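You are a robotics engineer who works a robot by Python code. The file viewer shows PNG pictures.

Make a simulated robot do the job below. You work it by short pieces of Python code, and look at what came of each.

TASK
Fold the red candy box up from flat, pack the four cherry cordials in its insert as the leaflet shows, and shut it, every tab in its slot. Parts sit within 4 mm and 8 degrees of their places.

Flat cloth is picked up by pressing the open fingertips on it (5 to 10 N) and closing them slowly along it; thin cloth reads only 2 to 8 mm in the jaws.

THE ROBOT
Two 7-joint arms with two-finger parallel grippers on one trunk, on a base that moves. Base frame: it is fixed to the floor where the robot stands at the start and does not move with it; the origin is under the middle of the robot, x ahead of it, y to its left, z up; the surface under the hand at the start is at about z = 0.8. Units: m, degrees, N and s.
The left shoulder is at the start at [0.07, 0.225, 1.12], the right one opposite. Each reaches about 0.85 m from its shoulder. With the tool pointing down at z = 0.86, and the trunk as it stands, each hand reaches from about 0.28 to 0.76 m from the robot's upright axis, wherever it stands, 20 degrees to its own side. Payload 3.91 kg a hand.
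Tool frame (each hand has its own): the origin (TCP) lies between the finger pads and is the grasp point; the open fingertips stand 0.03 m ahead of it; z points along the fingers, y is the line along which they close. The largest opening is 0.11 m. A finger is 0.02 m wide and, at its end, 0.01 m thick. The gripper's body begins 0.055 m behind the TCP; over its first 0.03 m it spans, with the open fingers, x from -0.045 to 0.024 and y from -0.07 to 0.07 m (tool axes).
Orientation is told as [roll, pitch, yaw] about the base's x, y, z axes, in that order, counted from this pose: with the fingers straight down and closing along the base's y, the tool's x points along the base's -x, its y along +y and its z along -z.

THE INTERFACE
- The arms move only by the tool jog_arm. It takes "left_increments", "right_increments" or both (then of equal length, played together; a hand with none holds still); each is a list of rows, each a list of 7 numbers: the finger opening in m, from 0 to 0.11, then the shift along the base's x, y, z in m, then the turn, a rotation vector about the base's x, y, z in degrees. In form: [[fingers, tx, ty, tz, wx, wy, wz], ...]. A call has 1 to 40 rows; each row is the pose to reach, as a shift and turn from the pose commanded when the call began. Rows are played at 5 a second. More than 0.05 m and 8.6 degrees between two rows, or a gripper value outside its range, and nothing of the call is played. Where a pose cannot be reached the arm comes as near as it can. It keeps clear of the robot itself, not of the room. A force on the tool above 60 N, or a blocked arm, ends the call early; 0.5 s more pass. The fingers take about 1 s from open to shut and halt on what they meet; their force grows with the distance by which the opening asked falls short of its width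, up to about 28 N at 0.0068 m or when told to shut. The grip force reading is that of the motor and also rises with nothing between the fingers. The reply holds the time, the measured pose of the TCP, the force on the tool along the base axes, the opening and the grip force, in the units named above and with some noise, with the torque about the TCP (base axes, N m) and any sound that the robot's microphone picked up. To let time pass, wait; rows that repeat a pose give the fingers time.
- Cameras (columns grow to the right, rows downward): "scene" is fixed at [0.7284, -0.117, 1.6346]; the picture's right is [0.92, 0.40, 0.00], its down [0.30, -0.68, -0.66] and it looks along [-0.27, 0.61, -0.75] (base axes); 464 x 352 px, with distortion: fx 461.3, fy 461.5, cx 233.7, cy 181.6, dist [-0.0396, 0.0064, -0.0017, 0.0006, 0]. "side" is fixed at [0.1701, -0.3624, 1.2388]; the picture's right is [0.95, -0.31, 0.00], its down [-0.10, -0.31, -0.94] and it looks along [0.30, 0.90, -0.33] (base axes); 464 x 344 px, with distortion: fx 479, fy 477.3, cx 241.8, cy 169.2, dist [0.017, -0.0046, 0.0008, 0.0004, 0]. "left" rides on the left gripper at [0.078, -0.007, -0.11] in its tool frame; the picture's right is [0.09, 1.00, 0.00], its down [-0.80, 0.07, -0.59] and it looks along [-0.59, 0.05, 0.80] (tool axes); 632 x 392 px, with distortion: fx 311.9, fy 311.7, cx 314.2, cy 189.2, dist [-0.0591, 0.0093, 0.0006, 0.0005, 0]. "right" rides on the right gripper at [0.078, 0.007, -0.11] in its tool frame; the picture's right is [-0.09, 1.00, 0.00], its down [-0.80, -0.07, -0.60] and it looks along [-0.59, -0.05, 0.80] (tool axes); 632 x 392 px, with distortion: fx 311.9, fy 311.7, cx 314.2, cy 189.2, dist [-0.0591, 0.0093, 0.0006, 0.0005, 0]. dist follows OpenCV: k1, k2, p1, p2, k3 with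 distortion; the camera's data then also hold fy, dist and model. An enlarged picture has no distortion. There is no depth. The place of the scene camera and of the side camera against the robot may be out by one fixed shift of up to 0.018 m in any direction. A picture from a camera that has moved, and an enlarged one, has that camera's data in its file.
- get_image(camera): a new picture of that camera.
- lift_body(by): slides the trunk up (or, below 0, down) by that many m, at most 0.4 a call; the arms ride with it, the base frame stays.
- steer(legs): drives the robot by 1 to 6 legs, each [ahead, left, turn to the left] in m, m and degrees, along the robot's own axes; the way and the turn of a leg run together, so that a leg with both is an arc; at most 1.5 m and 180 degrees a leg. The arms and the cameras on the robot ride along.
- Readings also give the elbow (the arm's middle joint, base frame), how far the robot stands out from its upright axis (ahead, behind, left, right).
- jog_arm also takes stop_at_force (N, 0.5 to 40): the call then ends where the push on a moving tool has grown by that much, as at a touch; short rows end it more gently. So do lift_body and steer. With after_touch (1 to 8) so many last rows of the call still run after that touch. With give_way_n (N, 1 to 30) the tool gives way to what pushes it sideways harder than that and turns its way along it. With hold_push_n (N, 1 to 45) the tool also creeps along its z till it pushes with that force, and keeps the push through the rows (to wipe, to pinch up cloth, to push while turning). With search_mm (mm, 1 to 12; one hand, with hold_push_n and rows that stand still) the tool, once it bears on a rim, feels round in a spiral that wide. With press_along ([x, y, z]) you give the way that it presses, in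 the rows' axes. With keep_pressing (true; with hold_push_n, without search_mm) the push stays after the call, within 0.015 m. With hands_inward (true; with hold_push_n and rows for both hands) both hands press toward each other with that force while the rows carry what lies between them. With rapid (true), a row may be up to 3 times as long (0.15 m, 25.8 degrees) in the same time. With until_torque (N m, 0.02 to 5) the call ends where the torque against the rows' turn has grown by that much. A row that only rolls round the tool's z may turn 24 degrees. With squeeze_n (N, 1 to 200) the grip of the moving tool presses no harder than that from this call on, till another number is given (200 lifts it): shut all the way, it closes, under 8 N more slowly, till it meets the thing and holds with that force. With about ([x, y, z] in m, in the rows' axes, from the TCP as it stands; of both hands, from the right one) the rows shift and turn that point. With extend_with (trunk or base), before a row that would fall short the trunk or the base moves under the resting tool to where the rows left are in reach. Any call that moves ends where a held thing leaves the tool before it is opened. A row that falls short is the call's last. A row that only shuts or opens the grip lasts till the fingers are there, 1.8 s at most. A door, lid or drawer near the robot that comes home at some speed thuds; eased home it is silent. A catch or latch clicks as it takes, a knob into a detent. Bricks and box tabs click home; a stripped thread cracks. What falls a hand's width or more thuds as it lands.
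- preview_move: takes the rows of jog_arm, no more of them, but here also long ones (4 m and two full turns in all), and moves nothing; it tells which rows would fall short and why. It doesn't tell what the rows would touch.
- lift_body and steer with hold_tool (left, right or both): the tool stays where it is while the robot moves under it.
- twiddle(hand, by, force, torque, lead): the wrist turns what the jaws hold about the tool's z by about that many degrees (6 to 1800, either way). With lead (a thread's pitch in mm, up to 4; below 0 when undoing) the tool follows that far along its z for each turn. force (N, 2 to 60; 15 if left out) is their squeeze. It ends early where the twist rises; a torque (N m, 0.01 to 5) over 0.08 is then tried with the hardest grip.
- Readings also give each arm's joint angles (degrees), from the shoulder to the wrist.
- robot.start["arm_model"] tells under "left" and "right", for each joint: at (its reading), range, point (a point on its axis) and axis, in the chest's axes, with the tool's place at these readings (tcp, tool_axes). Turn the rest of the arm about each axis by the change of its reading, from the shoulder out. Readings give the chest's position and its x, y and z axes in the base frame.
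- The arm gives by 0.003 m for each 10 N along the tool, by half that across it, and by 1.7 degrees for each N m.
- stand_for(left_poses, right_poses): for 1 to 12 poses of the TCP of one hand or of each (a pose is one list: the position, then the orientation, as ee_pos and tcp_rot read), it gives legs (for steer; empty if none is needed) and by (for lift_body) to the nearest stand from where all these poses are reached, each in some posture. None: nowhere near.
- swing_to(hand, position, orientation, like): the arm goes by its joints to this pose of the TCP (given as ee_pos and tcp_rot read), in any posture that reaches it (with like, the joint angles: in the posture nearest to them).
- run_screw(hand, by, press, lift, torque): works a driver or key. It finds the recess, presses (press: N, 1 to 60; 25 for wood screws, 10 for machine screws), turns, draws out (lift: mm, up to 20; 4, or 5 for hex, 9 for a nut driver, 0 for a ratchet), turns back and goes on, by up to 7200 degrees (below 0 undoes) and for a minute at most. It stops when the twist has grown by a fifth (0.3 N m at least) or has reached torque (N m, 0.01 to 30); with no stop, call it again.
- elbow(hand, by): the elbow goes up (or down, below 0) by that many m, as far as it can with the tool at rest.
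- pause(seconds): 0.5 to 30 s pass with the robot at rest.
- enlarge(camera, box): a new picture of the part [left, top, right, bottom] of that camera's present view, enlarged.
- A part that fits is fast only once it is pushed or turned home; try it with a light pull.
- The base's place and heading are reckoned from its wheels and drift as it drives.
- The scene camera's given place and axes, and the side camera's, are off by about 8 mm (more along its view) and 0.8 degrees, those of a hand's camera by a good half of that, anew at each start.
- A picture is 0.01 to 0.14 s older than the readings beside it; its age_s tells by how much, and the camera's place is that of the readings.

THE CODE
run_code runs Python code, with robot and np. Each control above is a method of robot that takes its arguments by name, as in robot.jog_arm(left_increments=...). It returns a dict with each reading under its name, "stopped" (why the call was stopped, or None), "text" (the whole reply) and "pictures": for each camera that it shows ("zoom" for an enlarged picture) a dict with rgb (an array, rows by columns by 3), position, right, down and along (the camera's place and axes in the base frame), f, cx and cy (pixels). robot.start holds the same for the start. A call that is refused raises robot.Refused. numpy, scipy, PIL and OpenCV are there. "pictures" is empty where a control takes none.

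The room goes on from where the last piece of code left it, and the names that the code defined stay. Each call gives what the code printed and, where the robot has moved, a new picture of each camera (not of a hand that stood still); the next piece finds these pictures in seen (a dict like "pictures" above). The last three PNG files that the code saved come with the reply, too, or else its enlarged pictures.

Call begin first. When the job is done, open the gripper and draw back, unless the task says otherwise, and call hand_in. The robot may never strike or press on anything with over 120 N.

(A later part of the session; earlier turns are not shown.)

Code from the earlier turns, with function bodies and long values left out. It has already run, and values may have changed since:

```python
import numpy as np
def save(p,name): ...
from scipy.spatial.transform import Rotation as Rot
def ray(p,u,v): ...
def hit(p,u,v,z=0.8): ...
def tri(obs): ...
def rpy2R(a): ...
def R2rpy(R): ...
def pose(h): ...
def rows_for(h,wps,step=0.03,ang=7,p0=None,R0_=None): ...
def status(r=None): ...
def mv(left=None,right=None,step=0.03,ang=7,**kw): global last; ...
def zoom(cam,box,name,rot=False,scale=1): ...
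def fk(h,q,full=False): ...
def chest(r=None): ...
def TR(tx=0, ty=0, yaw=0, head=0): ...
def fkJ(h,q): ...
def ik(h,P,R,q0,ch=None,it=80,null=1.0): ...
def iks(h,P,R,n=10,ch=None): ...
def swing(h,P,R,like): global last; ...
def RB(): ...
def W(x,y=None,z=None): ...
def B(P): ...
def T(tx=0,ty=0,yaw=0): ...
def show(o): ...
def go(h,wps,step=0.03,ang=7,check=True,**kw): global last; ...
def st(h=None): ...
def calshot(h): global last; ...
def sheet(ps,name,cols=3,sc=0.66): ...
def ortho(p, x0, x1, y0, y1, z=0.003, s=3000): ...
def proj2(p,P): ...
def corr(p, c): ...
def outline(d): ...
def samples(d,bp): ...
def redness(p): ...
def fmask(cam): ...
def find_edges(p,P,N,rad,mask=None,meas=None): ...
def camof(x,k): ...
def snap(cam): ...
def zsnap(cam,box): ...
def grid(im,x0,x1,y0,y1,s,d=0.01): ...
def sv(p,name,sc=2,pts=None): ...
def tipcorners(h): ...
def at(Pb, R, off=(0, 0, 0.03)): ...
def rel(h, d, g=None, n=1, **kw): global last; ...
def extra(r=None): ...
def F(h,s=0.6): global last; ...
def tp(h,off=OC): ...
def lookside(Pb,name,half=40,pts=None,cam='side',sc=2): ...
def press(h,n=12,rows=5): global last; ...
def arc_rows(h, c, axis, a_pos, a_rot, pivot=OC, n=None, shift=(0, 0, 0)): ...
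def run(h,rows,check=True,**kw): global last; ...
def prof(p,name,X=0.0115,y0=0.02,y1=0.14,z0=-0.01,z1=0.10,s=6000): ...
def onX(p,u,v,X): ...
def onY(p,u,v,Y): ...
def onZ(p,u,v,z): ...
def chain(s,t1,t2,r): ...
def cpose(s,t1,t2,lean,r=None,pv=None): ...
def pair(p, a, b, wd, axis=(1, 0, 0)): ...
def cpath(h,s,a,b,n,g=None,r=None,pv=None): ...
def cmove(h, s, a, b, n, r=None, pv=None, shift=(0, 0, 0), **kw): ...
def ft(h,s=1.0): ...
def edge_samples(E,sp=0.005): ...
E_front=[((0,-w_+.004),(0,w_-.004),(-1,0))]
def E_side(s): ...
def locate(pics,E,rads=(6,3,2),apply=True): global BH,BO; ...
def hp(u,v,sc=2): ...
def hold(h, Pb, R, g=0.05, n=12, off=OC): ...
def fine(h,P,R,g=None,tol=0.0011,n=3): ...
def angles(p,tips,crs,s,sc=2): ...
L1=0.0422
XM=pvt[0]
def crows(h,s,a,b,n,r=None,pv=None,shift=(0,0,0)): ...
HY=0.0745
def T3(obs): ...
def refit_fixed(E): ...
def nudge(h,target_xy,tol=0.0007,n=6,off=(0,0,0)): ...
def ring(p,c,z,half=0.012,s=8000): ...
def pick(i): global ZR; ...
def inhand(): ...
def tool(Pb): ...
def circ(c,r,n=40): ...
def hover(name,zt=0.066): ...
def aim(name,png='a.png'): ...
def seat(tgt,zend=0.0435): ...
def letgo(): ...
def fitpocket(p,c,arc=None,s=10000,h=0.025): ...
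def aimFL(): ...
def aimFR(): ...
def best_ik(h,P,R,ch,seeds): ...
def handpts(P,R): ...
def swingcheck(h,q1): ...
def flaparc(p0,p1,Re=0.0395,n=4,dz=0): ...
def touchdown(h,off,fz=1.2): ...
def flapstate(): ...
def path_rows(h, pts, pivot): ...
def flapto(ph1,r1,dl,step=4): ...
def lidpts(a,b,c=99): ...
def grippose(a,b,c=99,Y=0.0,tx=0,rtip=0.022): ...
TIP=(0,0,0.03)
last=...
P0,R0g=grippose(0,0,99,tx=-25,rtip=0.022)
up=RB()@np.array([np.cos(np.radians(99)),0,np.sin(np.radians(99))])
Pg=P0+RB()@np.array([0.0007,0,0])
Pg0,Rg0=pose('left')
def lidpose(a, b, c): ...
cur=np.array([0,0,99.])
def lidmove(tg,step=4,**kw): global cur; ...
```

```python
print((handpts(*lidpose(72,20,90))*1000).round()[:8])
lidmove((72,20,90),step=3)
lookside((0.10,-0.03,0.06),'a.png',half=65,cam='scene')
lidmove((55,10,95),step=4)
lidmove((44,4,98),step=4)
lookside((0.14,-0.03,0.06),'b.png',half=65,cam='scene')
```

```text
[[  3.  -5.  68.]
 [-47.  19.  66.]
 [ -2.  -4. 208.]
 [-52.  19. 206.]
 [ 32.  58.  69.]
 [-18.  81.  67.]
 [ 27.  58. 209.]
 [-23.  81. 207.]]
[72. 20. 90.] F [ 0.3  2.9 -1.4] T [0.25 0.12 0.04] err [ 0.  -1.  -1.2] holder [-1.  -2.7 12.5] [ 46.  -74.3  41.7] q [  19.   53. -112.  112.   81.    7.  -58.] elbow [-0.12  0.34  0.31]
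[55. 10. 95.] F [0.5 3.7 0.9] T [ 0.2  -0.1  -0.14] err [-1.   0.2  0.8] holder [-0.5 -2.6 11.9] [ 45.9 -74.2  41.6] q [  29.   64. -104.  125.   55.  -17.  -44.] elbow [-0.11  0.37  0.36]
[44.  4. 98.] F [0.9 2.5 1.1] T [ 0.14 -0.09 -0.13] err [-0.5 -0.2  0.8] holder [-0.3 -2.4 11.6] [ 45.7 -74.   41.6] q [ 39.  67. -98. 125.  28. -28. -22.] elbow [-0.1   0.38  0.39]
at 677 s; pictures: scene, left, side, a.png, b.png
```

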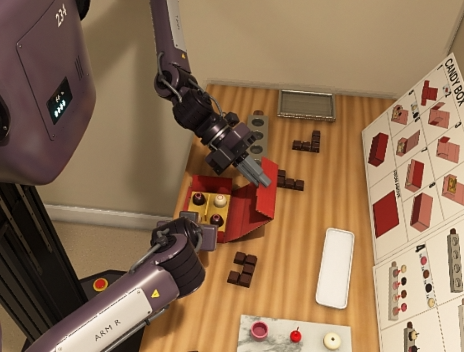

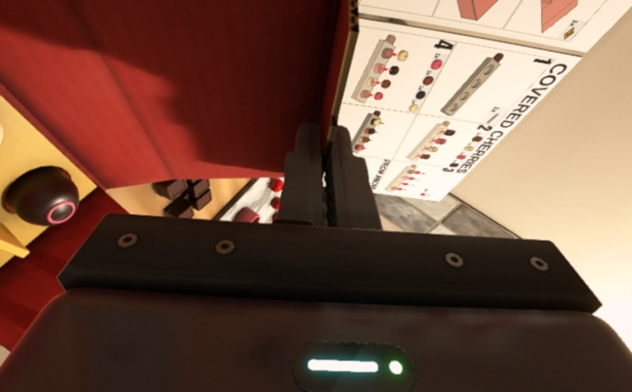

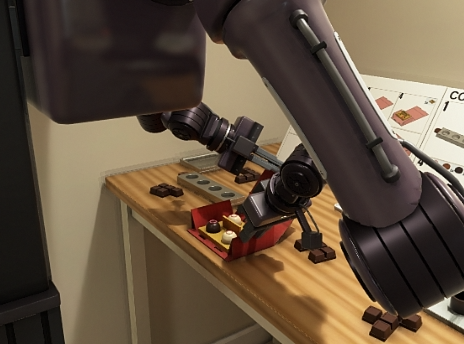

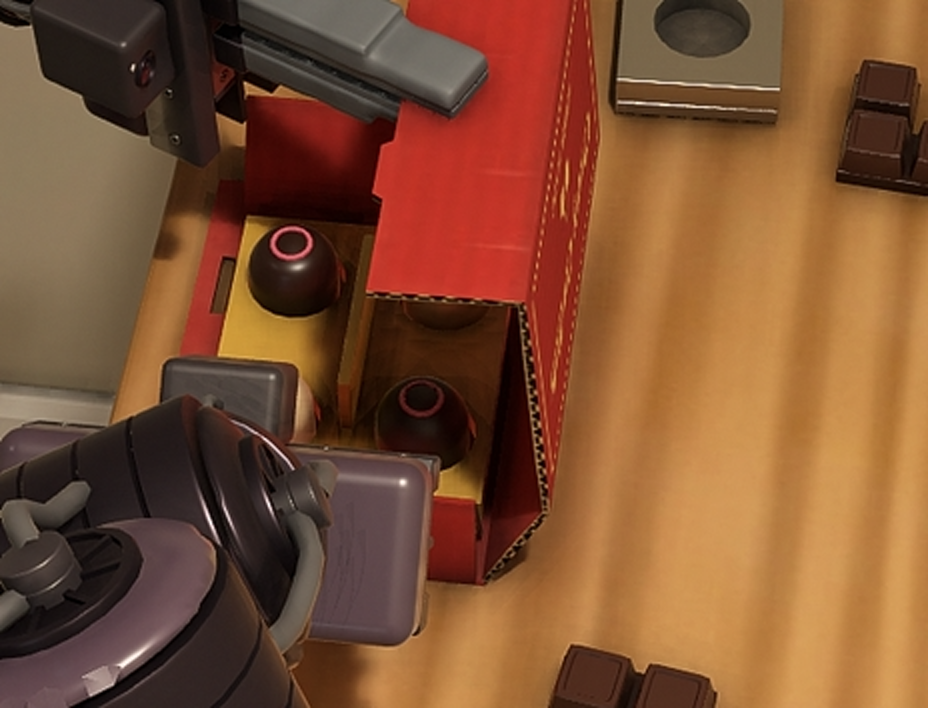

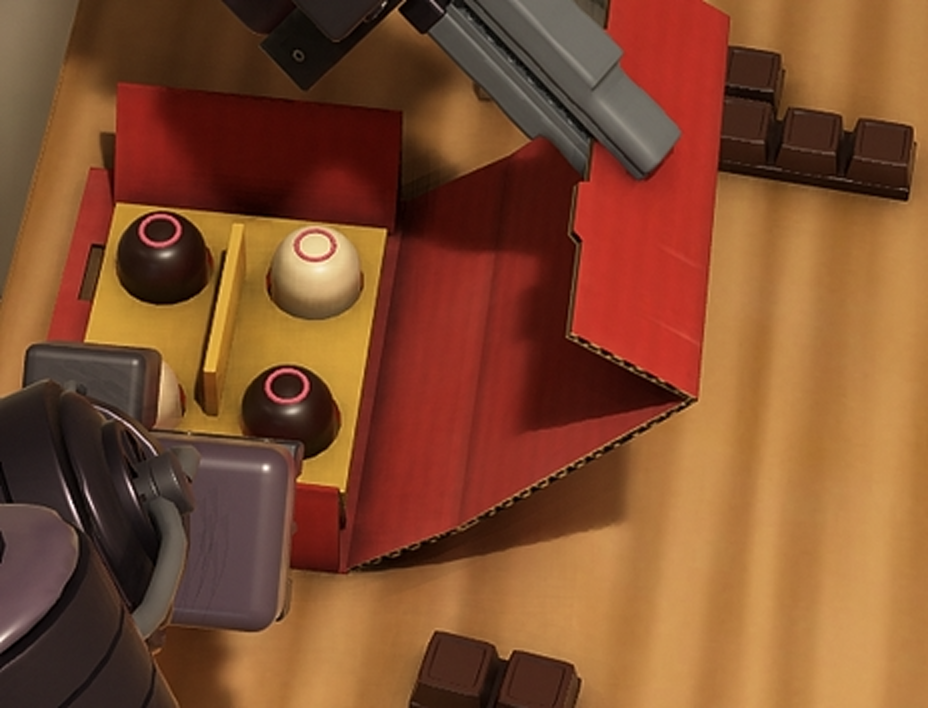

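```python
rel('left',(0,0,0),g=0.026,n=3,squeeze_n=200); extra(); ft('left',0.5)
P,R=pose('left'); uf=RB()@np.array([np.cos(np.radians(146)),0,np.sin(np.radians(146))])
go('left',[(P+uf*0.04,R,0.026)],step=0.012); st('left')
pS=lookside((0.14,-0.03,0.06),'b.png',half=65,cam='scene')
```

```text
left F [ 0.1 -0.1  1. ] T [-0.02 -0.02  0.01]
left B [131.3  13.1 155.6] tip [153.9   0.4 140.5] rpy [  58.7  -13.8 -111.1] F [ 0.1 -0.3  0.3] w 0.0256 g 0.1 q [36, 71, -100, 133, 33, -30, -28]
at 682 s; pictures: scene, left, side, b.png
```

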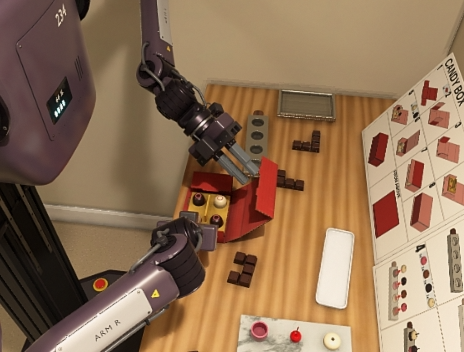

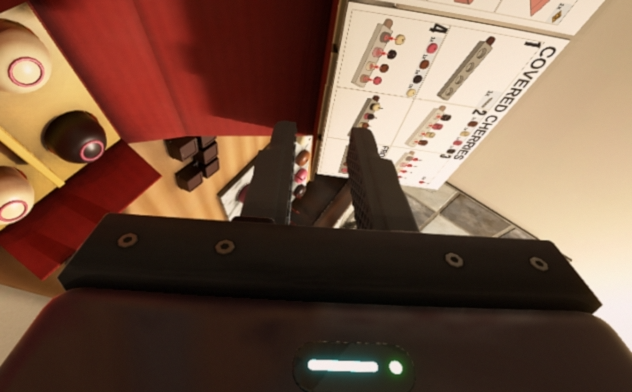

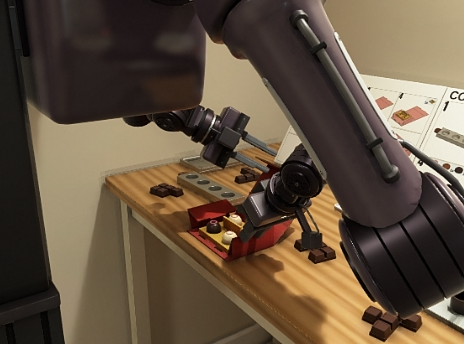

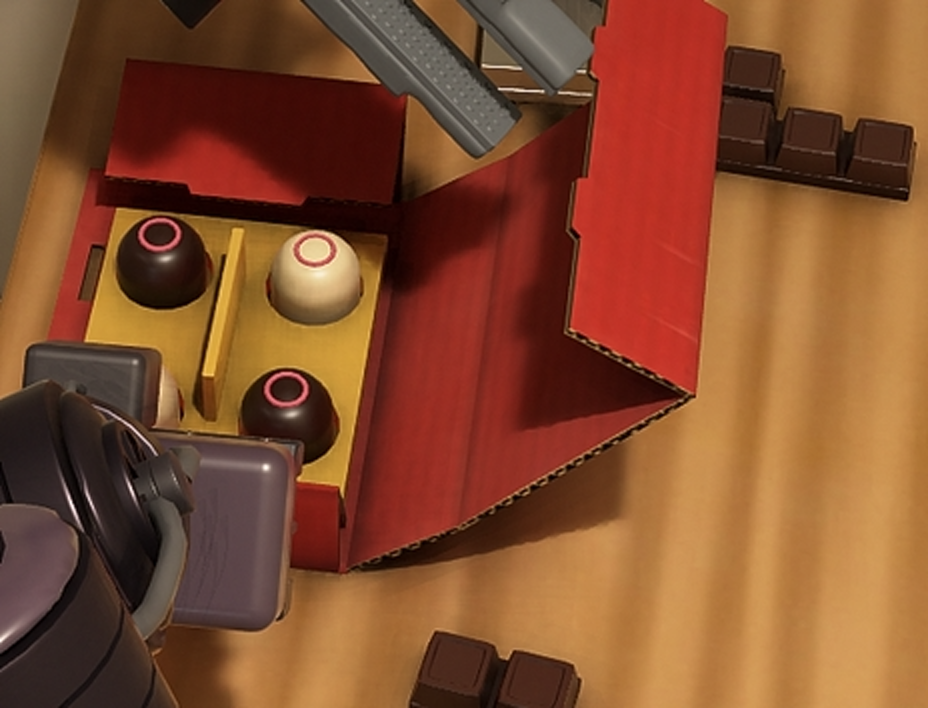

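```python
print(last['text'])
pL1=lookside((0.06,0.07,0.025),'a.png',half=35,cam='side')
pL2=lookside((0.06,0.06,0.025),'b.png',half=35,cam='scene')
pL3=lookside((0.03,-0.06,0.02),'c.png',half=30,cam='side')
```

```text
t: 681.5
left_ee_pos: [0.4822, 0.4864, 0.9558]
left_tcp_rot: [58.7, -13.8, -93.6]
left_ft_force: [0.2, -0.2, 0.3]
left_torque: [0.03, 0.01, -0.01]
left_grip_width: 0.0256
left_grasp_force: 0.1
left_joint angles: [35.8, 71.3, -99.6, 133.0, 33.3, -30.5, -28.2]
left_elbow: [0.1324, 0.7739, 1.2042]
right_ee_pos: [0.4326, 0.3593, 0.8647]
right_tcp_rot: [-0.5, -40.4, 108.0]
right_ft_force: [-0.8, -1.0, 11.6]
right_still pressing with: 12
right_torque: [0.26, 0.0, -0.07]
right_grip_width: 0.0195
right_grasp_force: 0.0
right_joint angles: [13.4, 37.0, -52.0, 112.0, -54.5, -25.4, 28.1]
right_elbow: [0.3976, -0.0803, 1.0633]
left joints allow a turn about the tool's z of: [150.0, -200.0]
trunk travel left (down, up): [-0.795, 0.145]
robot x, y, heading: [0.1531, 0.2531, 16.8]
stands out: [0.424, 0.265, 0.571, 0.47]
chest position: [0.1527, 0.2537, 1.3003]
chest axes: [[0.9567, 0.2909, -0.0016], [-0.2909, 0.9567, -0.0003], [0.0015, 0.0008, 1.0]]
at 682 s; pictures: a.png, b.png, c.png
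```

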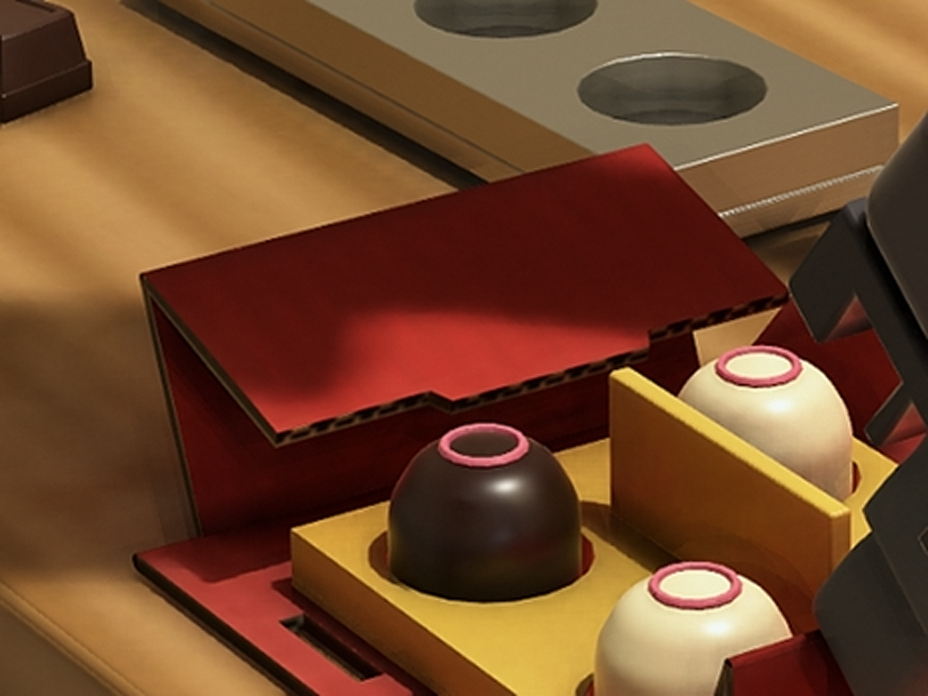

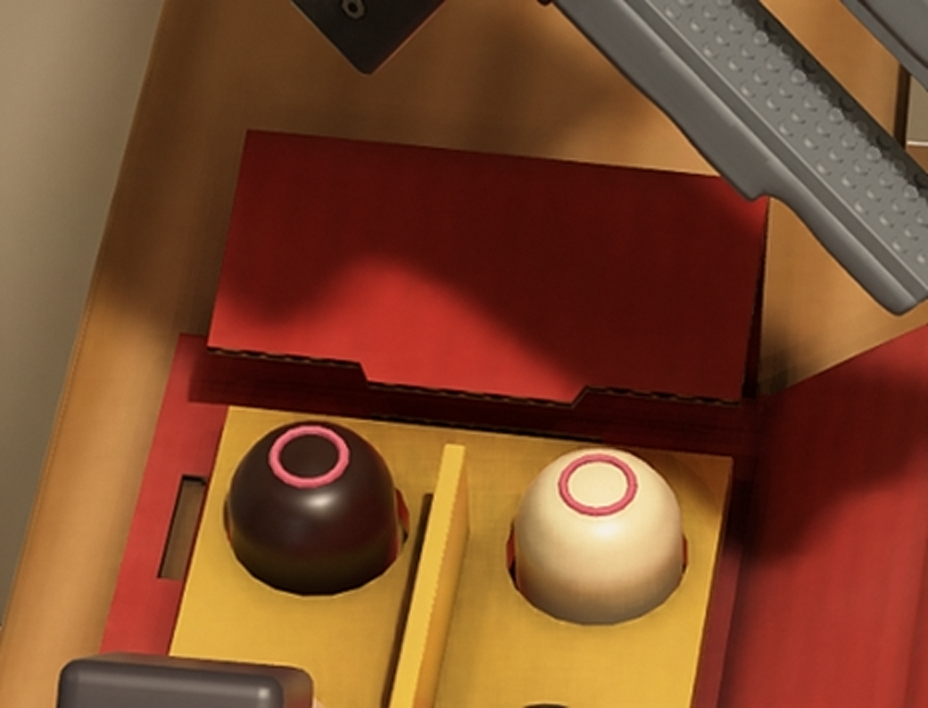

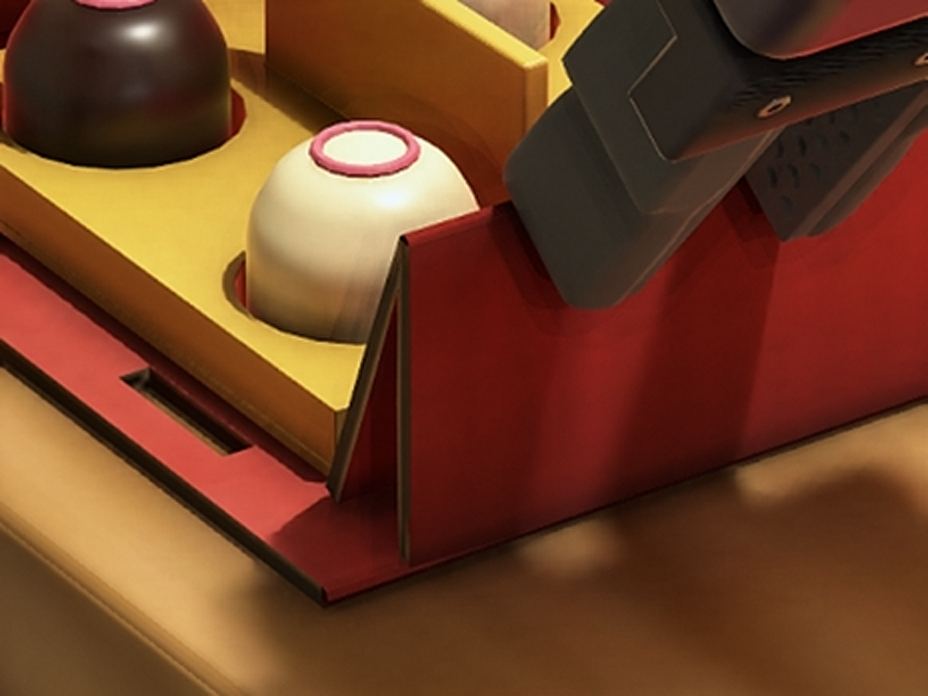

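```python
for nm,u in [('root',(197,530)),('ridge',(146,276)),('edge',(276,440))]:
    print(nm,(onX(pL1,*hp(*u,2),0.0115)*1000).round(1))
for nm,u in [('insert top FL',(293,529)),('insert bottom FL',(293,590))]:
    print(nm,(onX(pL1,*hp(*u,2),0.0135)*1000).round(1))
for nm,u in [('R root',(404,562)),('R ridge',(404,240)),('R foot',(335,497))]:
    print(nm,(onX(pL3,*hp(*u,2),0.0115)*1000).round(1))
print('insert top FR',(onX(pL3,*hp(336,410,2),0.0135)*1000).round(1))
import linecache
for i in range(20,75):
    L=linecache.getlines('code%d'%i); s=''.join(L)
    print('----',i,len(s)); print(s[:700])
```

```text
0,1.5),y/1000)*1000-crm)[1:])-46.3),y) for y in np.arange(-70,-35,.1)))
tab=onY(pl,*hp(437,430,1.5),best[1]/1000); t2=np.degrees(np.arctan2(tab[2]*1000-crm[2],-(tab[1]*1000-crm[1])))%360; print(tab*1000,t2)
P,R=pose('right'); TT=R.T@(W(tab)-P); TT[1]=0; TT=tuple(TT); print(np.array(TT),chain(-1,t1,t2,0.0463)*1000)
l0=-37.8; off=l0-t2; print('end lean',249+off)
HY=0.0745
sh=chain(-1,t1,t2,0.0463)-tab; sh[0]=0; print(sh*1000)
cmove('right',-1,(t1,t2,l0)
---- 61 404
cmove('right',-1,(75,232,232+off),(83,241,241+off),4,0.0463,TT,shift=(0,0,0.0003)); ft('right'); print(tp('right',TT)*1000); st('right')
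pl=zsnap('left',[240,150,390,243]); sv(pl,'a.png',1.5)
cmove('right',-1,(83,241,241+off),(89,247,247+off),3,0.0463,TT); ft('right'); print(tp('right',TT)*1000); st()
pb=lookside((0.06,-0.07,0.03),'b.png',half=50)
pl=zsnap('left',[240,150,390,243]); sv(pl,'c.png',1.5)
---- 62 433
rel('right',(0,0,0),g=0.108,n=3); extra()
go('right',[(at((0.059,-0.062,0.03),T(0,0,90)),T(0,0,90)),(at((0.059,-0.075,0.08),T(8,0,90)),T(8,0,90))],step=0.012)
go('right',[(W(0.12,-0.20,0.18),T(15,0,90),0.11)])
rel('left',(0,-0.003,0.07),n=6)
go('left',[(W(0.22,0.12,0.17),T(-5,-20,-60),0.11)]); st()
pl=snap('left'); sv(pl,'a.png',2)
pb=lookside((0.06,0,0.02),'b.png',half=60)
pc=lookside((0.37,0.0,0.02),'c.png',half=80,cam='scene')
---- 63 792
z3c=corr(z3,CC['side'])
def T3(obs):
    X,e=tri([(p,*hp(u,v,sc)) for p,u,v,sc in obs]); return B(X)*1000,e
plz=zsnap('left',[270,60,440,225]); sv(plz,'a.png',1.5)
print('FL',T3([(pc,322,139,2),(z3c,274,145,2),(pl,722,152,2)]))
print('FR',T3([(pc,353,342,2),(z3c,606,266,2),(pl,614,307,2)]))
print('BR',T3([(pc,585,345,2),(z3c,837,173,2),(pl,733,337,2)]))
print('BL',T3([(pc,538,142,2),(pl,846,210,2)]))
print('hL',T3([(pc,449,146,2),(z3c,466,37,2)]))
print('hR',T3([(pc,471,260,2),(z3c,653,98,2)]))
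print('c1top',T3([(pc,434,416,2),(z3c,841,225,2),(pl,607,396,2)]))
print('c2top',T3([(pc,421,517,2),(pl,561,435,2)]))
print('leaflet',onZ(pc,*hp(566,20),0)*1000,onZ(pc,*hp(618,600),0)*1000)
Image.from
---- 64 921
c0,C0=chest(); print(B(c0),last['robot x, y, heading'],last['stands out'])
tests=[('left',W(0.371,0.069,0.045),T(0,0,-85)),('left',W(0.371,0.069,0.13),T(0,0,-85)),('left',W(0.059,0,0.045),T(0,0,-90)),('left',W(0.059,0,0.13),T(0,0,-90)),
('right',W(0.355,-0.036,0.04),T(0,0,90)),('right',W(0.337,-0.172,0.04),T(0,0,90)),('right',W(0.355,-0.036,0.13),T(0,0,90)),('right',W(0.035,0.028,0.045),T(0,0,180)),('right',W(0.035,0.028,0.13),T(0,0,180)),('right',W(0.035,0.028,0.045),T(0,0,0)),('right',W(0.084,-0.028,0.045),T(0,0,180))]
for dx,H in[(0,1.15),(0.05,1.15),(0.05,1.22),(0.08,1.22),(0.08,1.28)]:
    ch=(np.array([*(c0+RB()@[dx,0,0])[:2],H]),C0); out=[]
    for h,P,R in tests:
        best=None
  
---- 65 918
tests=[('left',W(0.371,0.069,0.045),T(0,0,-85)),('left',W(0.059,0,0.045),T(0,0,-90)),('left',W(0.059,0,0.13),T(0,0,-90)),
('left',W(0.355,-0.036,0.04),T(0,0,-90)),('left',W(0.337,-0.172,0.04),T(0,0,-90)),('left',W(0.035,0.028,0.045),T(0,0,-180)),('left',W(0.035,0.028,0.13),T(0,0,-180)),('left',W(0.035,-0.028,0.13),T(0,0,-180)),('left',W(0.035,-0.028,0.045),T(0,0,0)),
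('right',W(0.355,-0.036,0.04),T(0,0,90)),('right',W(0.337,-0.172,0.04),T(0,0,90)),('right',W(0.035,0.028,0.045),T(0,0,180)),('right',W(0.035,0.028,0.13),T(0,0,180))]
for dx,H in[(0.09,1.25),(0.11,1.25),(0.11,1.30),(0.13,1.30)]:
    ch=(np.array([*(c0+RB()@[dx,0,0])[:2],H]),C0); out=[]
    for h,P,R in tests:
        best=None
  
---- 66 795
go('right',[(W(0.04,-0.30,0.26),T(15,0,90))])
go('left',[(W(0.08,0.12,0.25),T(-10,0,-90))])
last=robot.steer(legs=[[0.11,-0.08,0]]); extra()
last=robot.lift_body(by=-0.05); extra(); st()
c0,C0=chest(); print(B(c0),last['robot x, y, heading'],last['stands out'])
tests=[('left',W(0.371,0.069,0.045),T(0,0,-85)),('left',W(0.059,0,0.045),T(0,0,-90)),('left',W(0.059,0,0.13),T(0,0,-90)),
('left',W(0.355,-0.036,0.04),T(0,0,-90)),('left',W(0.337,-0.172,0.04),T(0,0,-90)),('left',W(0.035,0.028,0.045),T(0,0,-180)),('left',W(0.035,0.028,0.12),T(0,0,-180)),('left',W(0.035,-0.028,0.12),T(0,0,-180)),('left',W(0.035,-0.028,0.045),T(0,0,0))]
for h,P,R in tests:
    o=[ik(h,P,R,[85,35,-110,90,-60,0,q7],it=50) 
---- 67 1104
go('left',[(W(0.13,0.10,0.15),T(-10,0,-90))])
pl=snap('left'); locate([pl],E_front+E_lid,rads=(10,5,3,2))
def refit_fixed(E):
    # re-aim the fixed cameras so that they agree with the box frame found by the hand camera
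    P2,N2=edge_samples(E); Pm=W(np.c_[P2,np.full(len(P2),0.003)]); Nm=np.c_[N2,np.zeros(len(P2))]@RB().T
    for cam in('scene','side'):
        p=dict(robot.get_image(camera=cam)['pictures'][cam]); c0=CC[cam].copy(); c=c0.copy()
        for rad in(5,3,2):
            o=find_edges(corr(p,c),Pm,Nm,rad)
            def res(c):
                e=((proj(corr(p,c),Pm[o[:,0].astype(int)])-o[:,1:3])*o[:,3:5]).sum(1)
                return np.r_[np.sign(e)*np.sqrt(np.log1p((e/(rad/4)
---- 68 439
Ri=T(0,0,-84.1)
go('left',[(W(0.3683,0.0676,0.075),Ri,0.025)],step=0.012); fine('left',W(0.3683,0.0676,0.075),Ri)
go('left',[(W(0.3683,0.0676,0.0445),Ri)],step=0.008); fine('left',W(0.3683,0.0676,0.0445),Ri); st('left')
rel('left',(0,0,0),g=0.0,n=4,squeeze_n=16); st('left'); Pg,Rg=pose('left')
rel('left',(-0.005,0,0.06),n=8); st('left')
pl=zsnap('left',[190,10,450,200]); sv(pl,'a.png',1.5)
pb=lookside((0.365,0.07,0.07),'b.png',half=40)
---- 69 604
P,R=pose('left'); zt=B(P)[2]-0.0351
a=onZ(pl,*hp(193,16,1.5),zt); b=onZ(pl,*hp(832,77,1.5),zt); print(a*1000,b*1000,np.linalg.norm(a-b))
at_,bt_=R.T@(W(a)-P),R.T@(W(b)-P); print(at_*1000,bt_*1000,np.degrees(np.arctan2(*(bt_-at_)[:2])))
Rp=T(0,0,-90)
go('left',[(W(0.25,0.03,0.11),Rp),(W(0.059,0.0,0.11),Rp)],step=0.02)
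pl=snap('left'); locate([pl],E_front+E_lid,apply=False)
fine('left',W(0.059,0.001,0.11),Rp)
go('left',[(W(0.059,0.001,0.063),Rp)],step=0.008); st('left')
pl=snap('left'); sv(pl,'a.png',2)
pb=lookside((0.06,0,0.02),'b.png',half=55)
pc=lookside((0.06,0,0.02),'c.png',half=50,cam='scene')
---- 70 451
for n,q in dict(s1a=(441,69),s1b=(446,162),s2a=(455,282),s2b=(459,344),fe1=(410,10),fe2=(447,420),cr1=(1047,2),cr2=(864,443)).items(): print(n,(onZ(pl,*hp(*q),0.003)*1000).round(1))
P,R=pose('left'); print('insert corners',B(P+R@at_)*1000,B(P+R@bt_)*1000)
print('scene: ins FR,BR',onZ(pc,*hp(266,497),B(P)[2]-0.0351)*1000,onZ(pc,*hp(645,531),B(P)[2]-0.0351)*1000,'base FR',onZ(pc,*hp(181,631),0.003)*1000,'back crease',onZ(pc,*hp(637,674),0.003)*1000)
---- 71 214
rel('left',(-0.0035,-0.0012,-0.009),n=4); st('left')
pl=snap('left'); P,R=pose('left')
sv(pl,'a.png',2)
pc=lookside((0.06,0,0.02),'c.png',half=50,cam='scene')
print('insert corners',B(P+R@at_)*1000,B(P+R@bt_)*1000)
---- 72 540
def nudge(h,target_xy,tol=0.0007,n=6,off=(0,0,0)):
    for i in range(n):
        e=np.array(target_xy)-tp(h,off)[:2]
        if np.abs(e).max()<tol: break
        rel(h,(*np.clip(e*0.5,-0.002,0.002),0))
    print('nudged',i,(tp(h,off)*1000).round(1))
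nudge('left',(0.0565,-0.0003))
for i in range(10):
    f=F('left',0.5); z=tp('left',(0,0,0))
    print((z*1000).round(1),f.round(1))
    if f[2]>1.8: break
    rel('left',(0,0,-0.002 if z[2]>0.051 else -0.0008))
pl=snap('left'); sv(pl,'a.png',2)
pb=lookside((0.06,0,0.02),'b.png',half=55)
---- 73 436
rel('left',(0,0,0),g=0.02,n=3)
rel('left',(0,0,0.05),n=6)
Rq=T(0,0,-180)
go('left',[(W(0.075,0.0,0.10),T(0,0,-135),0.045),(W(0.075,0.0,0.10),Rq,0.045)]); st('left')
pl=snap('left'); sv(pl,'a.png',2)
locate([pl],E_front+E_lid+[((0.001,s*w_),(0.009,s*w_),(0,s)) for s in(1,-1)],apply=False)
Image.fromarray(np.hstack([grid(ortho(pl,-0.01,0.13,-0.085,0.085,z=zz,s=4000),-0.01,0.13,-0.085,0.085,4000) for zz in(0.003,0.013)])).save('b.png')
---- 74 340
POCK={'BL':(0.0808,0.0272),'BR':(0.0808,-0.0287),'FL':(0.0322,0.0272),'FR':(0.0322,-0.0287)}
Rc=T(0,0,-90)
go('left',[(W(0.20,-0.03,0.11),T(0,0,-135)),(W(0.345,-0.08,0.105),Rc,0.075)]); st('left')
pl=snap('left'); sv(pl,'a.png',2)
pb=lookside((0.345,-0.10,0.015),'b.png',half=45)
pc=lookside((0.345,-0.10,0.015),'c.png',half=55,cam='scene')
at 682 s; pictures: none, as the robot has not moved
```

```python
for nm,u in [('root',(197,530)),('ridge',(146,276)),('edge',(276,440))]:
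    print(nm,(onX(pL1,*hp(*u,2),0.0115)*1000).round(1))
for nm,u in [('insert top FL',(293,529)),('insert bottom FL',(293,590))]:
    print(nm,(onX(pL1,*hp(*u,2),0.0135)*1000).round(1))
for nm,u in [('R root',(404,562)),('R ridge',(404,240)),('R foot',(335,497))]:
    print(nm,(onX(pL3,*hp(*u,2),0.0115)*1000).round(1))
print('insert top FR',(onX(pL3,*hp(336,410,2),0.0135)*1000).round(1))
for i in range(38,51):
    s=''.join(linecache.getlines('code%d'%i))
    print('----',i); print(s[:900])
```

```text
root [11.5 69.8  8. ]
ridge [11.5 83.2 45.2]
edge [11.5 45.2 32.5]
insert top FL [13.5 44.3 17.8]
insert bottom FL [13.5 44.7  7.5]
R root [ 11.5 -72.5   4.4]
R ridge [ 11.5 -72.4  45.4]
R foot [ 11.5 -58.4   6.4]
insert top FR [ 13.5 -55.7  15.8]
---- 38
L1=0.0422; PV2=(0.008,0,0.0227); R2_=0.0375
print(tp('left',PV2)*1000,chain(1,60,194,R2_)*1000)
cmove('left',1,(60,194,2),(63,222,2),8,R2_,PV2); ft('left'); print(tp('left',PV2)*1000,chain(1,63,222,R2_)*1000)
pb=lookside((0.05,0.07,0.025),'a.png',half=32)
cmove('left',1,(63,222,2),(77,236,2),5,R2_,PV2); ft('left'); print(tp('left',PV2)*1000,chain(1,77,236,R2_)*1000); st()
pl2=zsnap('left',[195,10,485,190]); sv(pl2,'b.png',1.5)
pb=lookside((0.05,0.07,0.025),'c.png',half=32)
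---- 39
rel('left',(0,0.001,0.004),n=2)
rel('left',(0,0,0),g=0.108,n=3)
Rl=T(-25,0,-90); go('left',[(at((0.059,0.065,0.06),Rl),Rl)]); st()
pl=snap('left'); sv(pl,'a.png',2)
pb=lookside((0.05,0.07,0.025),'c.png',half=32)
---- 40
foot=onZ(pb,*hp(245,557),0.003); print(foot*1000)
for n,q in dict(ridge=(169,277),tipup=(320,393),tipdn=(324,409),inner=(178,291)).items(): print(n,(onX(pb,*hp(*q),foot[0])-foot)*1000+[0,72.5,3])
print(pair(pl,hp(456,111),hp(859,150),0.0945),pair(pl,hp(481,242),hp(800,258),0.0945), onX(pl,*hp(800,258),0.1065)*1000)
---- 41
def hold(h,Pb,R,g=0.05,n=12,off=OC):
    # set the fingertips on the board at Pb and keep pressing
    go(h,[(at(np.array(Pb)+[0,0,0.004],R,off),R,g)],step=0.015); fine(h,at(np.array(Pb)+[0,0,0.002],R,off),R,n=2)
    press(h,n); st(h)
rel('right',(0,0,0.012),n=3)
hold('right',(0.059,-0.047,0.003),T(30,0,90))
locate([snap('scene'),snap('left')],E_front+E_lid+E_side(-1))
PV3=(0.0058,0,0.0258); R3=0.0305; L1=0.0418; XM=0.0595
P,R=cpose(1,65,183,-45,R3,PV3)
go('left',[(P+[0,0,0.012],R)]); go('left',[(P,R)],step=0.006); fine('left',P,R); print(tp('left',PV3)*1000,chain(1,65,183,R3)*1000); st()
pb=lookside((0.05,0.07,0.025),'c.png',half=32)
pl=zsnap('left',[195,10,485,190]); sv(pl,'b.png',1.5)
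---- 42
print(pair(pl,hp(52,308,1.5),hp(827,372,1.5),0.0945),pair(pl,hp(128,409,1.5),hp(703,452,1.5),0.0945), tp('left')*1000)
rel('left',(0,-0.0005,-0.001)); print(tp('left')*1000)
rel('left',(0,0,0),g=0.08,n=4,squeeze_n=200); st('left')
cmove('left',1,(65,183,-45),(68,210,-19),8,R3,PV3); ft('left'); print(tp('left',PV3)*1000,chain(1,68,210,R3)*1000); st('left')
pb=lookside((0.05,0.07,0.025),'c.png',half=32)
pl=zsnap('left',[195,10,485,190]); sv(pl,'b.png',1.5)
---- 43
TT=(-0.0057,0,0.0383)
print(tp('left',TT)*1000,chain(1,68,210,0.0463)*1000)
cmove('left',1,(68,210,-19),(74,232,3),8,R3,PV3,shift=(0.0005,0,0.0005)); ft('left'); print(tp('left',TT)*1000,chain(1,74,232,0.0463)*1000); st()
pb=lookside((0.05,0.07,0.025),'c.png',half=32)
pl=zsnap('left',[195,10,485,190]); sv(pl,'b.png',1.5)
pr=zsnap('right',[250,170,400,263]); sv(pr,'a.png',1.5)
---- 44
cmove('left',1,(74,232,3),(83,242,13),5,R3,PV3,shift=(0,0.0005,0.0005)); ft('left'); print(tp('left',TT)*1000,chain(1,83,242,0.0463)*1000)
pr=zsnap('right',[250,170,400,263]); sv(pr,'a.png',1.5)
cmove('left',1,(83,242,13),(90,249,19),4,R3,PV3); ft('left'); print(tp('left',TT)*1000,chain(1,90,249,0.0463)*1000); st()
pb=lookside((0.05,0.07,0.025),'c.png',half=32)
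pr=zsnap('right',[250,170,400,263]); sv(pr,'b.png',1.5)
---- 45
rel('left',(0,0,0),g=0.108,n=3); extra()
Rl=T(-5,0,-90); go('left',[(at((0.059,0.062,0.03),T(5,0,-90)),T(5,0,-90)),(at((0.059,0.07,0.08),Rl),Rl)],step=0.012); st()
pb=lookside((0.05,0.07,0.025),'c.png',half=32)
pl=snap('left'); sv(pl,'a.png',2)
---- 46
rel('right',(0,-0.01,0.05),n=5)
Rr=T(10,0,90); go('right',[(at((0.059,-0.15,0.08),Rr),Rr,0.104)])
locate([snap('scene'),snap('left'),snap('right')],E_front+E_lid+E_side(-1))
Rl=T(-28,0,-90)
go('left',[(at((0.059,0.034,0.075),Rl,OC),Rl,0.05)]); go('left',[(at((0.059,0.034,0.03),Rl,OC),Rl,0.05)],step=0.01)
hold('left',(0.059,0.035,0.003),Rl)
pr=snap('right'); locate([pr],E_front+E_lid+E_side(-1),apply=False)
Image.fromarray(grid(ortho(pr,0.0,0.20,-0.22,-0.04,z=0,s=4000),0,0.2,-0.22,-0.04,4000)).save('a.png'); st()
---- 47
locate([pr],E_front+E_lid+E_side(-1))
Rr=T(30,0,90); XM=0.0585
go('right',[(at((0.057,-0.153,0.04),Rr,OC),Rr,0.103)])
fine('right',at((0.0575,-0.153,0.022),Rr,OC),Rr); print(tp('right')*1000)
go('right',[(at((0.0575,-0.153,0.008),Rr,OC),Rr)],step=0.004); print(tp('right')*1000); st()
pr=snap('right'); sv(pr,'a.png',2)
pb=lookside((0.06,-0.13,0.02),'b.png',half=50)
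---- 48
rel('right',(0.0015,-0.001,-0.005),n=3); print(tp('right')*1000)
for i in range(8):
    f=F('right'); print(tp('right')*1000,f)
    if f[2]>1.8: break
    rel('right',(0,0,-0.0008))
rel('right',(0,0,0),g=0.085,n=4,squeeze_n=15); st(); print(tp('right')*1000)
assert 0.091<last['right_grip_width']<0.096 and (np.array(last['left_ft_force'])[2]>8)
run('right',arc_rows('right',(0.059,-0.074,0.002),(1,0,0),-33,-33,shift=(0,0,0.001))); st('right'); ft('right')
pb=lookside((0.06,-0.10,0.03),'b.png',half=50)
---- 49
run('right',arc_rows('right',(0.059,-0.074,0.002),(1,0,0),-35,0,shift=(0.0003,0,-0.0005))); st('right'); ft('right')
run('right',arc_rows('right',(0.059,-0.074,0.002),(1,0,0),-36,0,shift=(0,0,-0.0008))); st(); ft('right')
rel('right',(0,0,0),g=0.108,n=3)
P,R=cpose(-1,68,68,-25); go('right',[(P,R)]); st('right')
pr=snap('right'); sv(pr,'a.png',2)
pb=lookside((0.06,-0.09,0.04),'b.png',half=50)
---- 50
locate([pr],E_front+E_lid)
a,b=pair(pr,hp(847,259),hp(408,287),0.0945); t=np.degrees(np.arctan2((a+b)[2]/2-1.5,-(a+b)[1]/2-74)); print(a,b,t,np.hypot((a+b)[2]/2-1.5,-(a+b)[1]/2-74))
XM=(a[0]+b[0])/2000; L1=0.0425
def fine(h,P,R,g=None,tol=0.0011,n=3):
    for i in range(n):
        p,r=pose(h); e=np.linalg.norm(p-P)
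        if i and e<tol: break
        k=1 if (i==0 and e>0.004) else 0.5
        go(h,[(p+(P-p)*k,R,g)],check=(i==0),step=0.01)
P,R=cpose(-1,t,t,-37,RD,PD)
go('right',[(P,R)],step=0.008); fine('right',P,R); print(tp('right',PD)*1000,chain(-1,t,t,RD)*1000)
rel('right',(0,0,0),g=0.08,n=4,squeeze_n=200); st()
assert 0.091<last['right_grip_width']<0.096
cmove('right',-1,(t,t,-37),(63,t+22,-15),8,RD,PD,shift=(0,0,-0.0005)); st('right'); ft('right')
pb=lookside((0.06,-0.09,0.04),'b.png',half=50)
at 682 s; pictures: none, as the robot has not moved
```

```python
print(L1,HY,XM)
q=np.array(last['left_joint angles'])
for tx in(-45,-25,0,20):
    R=T(tx,0,-90); P=at((0.059,0.062,0.025),R); q1,e,m,pts=ik('left',P,R,q); print(tx,q1.round(),round(e,4),round(m),B(pts[3]).round(2))
Rl=T(-22,0,-90)
go('left',[(at((0.10,0.03,0.15),T(-25,-30,-90)),T(-25,-30,-90),0.026),(at((0.059,0.062,0.085),Rl),Rl,0.026)],step=0.02,ang=5)
rel('left',(0,0,0),g=0.106,n=4); st()
pl=snap('left'); sv(pl,'a.png',2)
```

```text
0.0422 0.0745 0.05766152773535548
-45 [ 44.  75. -92. 109. -29.  17.  24.] 0.0 35 [-0.11  0.4   0.43]
-25 [ 49.  71. -90. 118. -44.  -8.  34.] 0.0 26 [-0.09  0.39  0.43]
0 [  73.   49. -111.  119.  -64.  -25.   66.] 0.0 20 [0.02 0.32 0.43]
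20 [ -12.   18.  -27.  116.  -23. -108.  -37.] 0.0 7 [-0.23  0.2   0.22]
left B [ 59.   72.1 113.9] tip [59.1 60.9 86.1] rpy [  0.1 -21.9 -89.6] F [-0.1  0.1  0.4] w 0.1053 g 0.0 q [54, 74, -84, 128, -55, -9, 45]
right B [ 45.9 -93.   64.5] tip [ 46.  -73.6  41.7] rpy [ -0.5 -40.4  90.5] F [ 0.4 -1.8 11.5] w 0.0195 g 0.0 q [13, 37, -52, 112, -54, -25, 28]
at 687 s; pictures: scene, left, side, a.png
```

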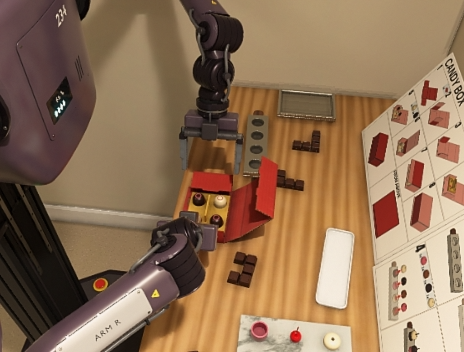

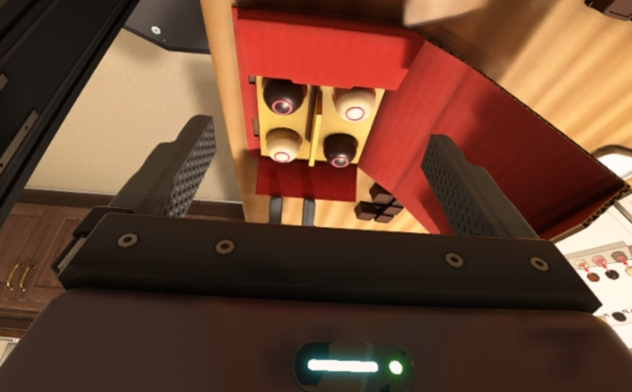

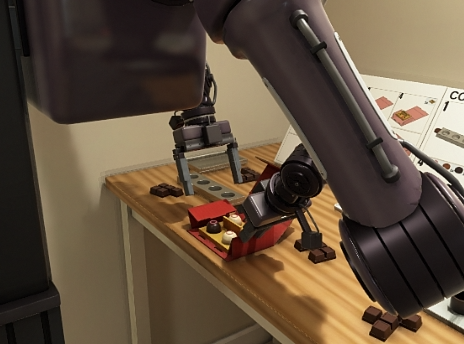

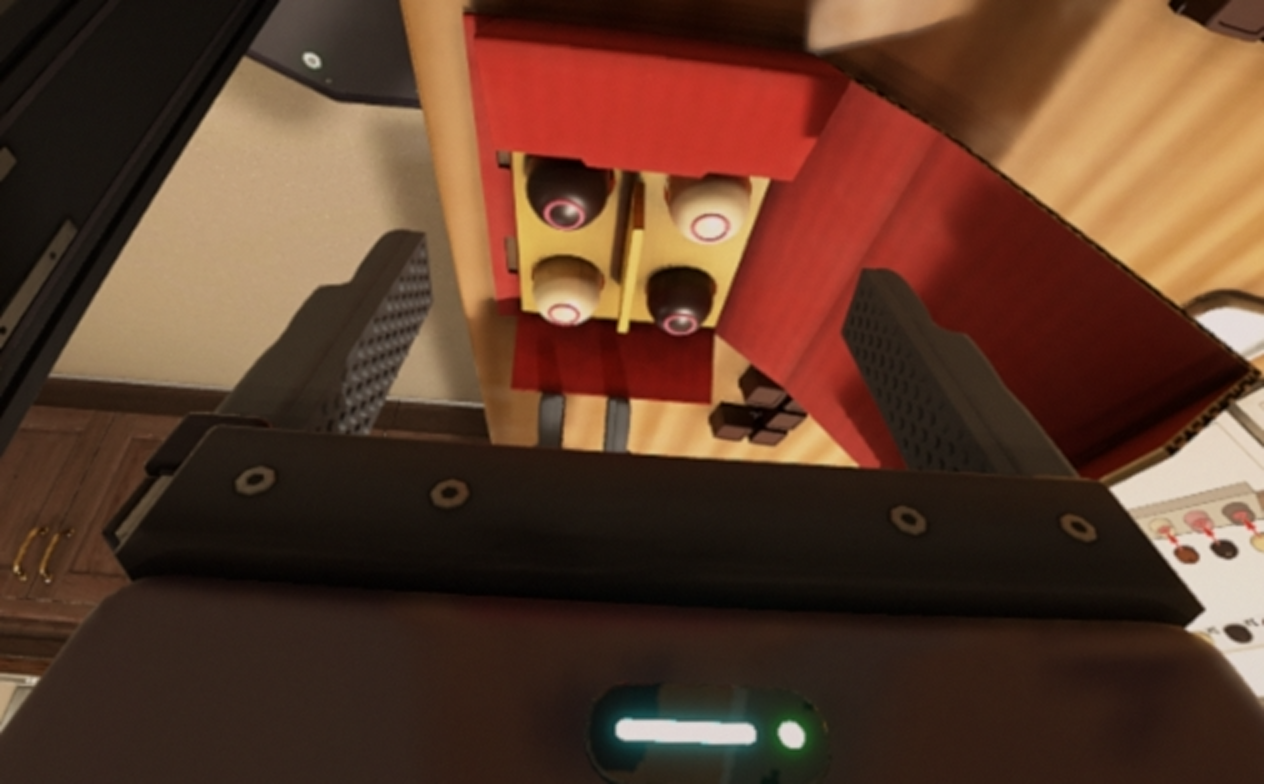

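```python
pz=zsnap('left',[220,0,440,136]); sv(pz,'a.png',2)
pz2=zsnap('left',[230,90,400,195]); sv(pz2,'b.png',2)
pc=lookside((0.06,0.02,0.02),'c.png',half=45,cam='scene')
locate([pl],E_front,apply=False)
```

```text
locate: shift [  -3.7 -181.6] turn -0.14 n [18] med 0.03
at 687 s; pictures: a.png, b.png, c.png
```

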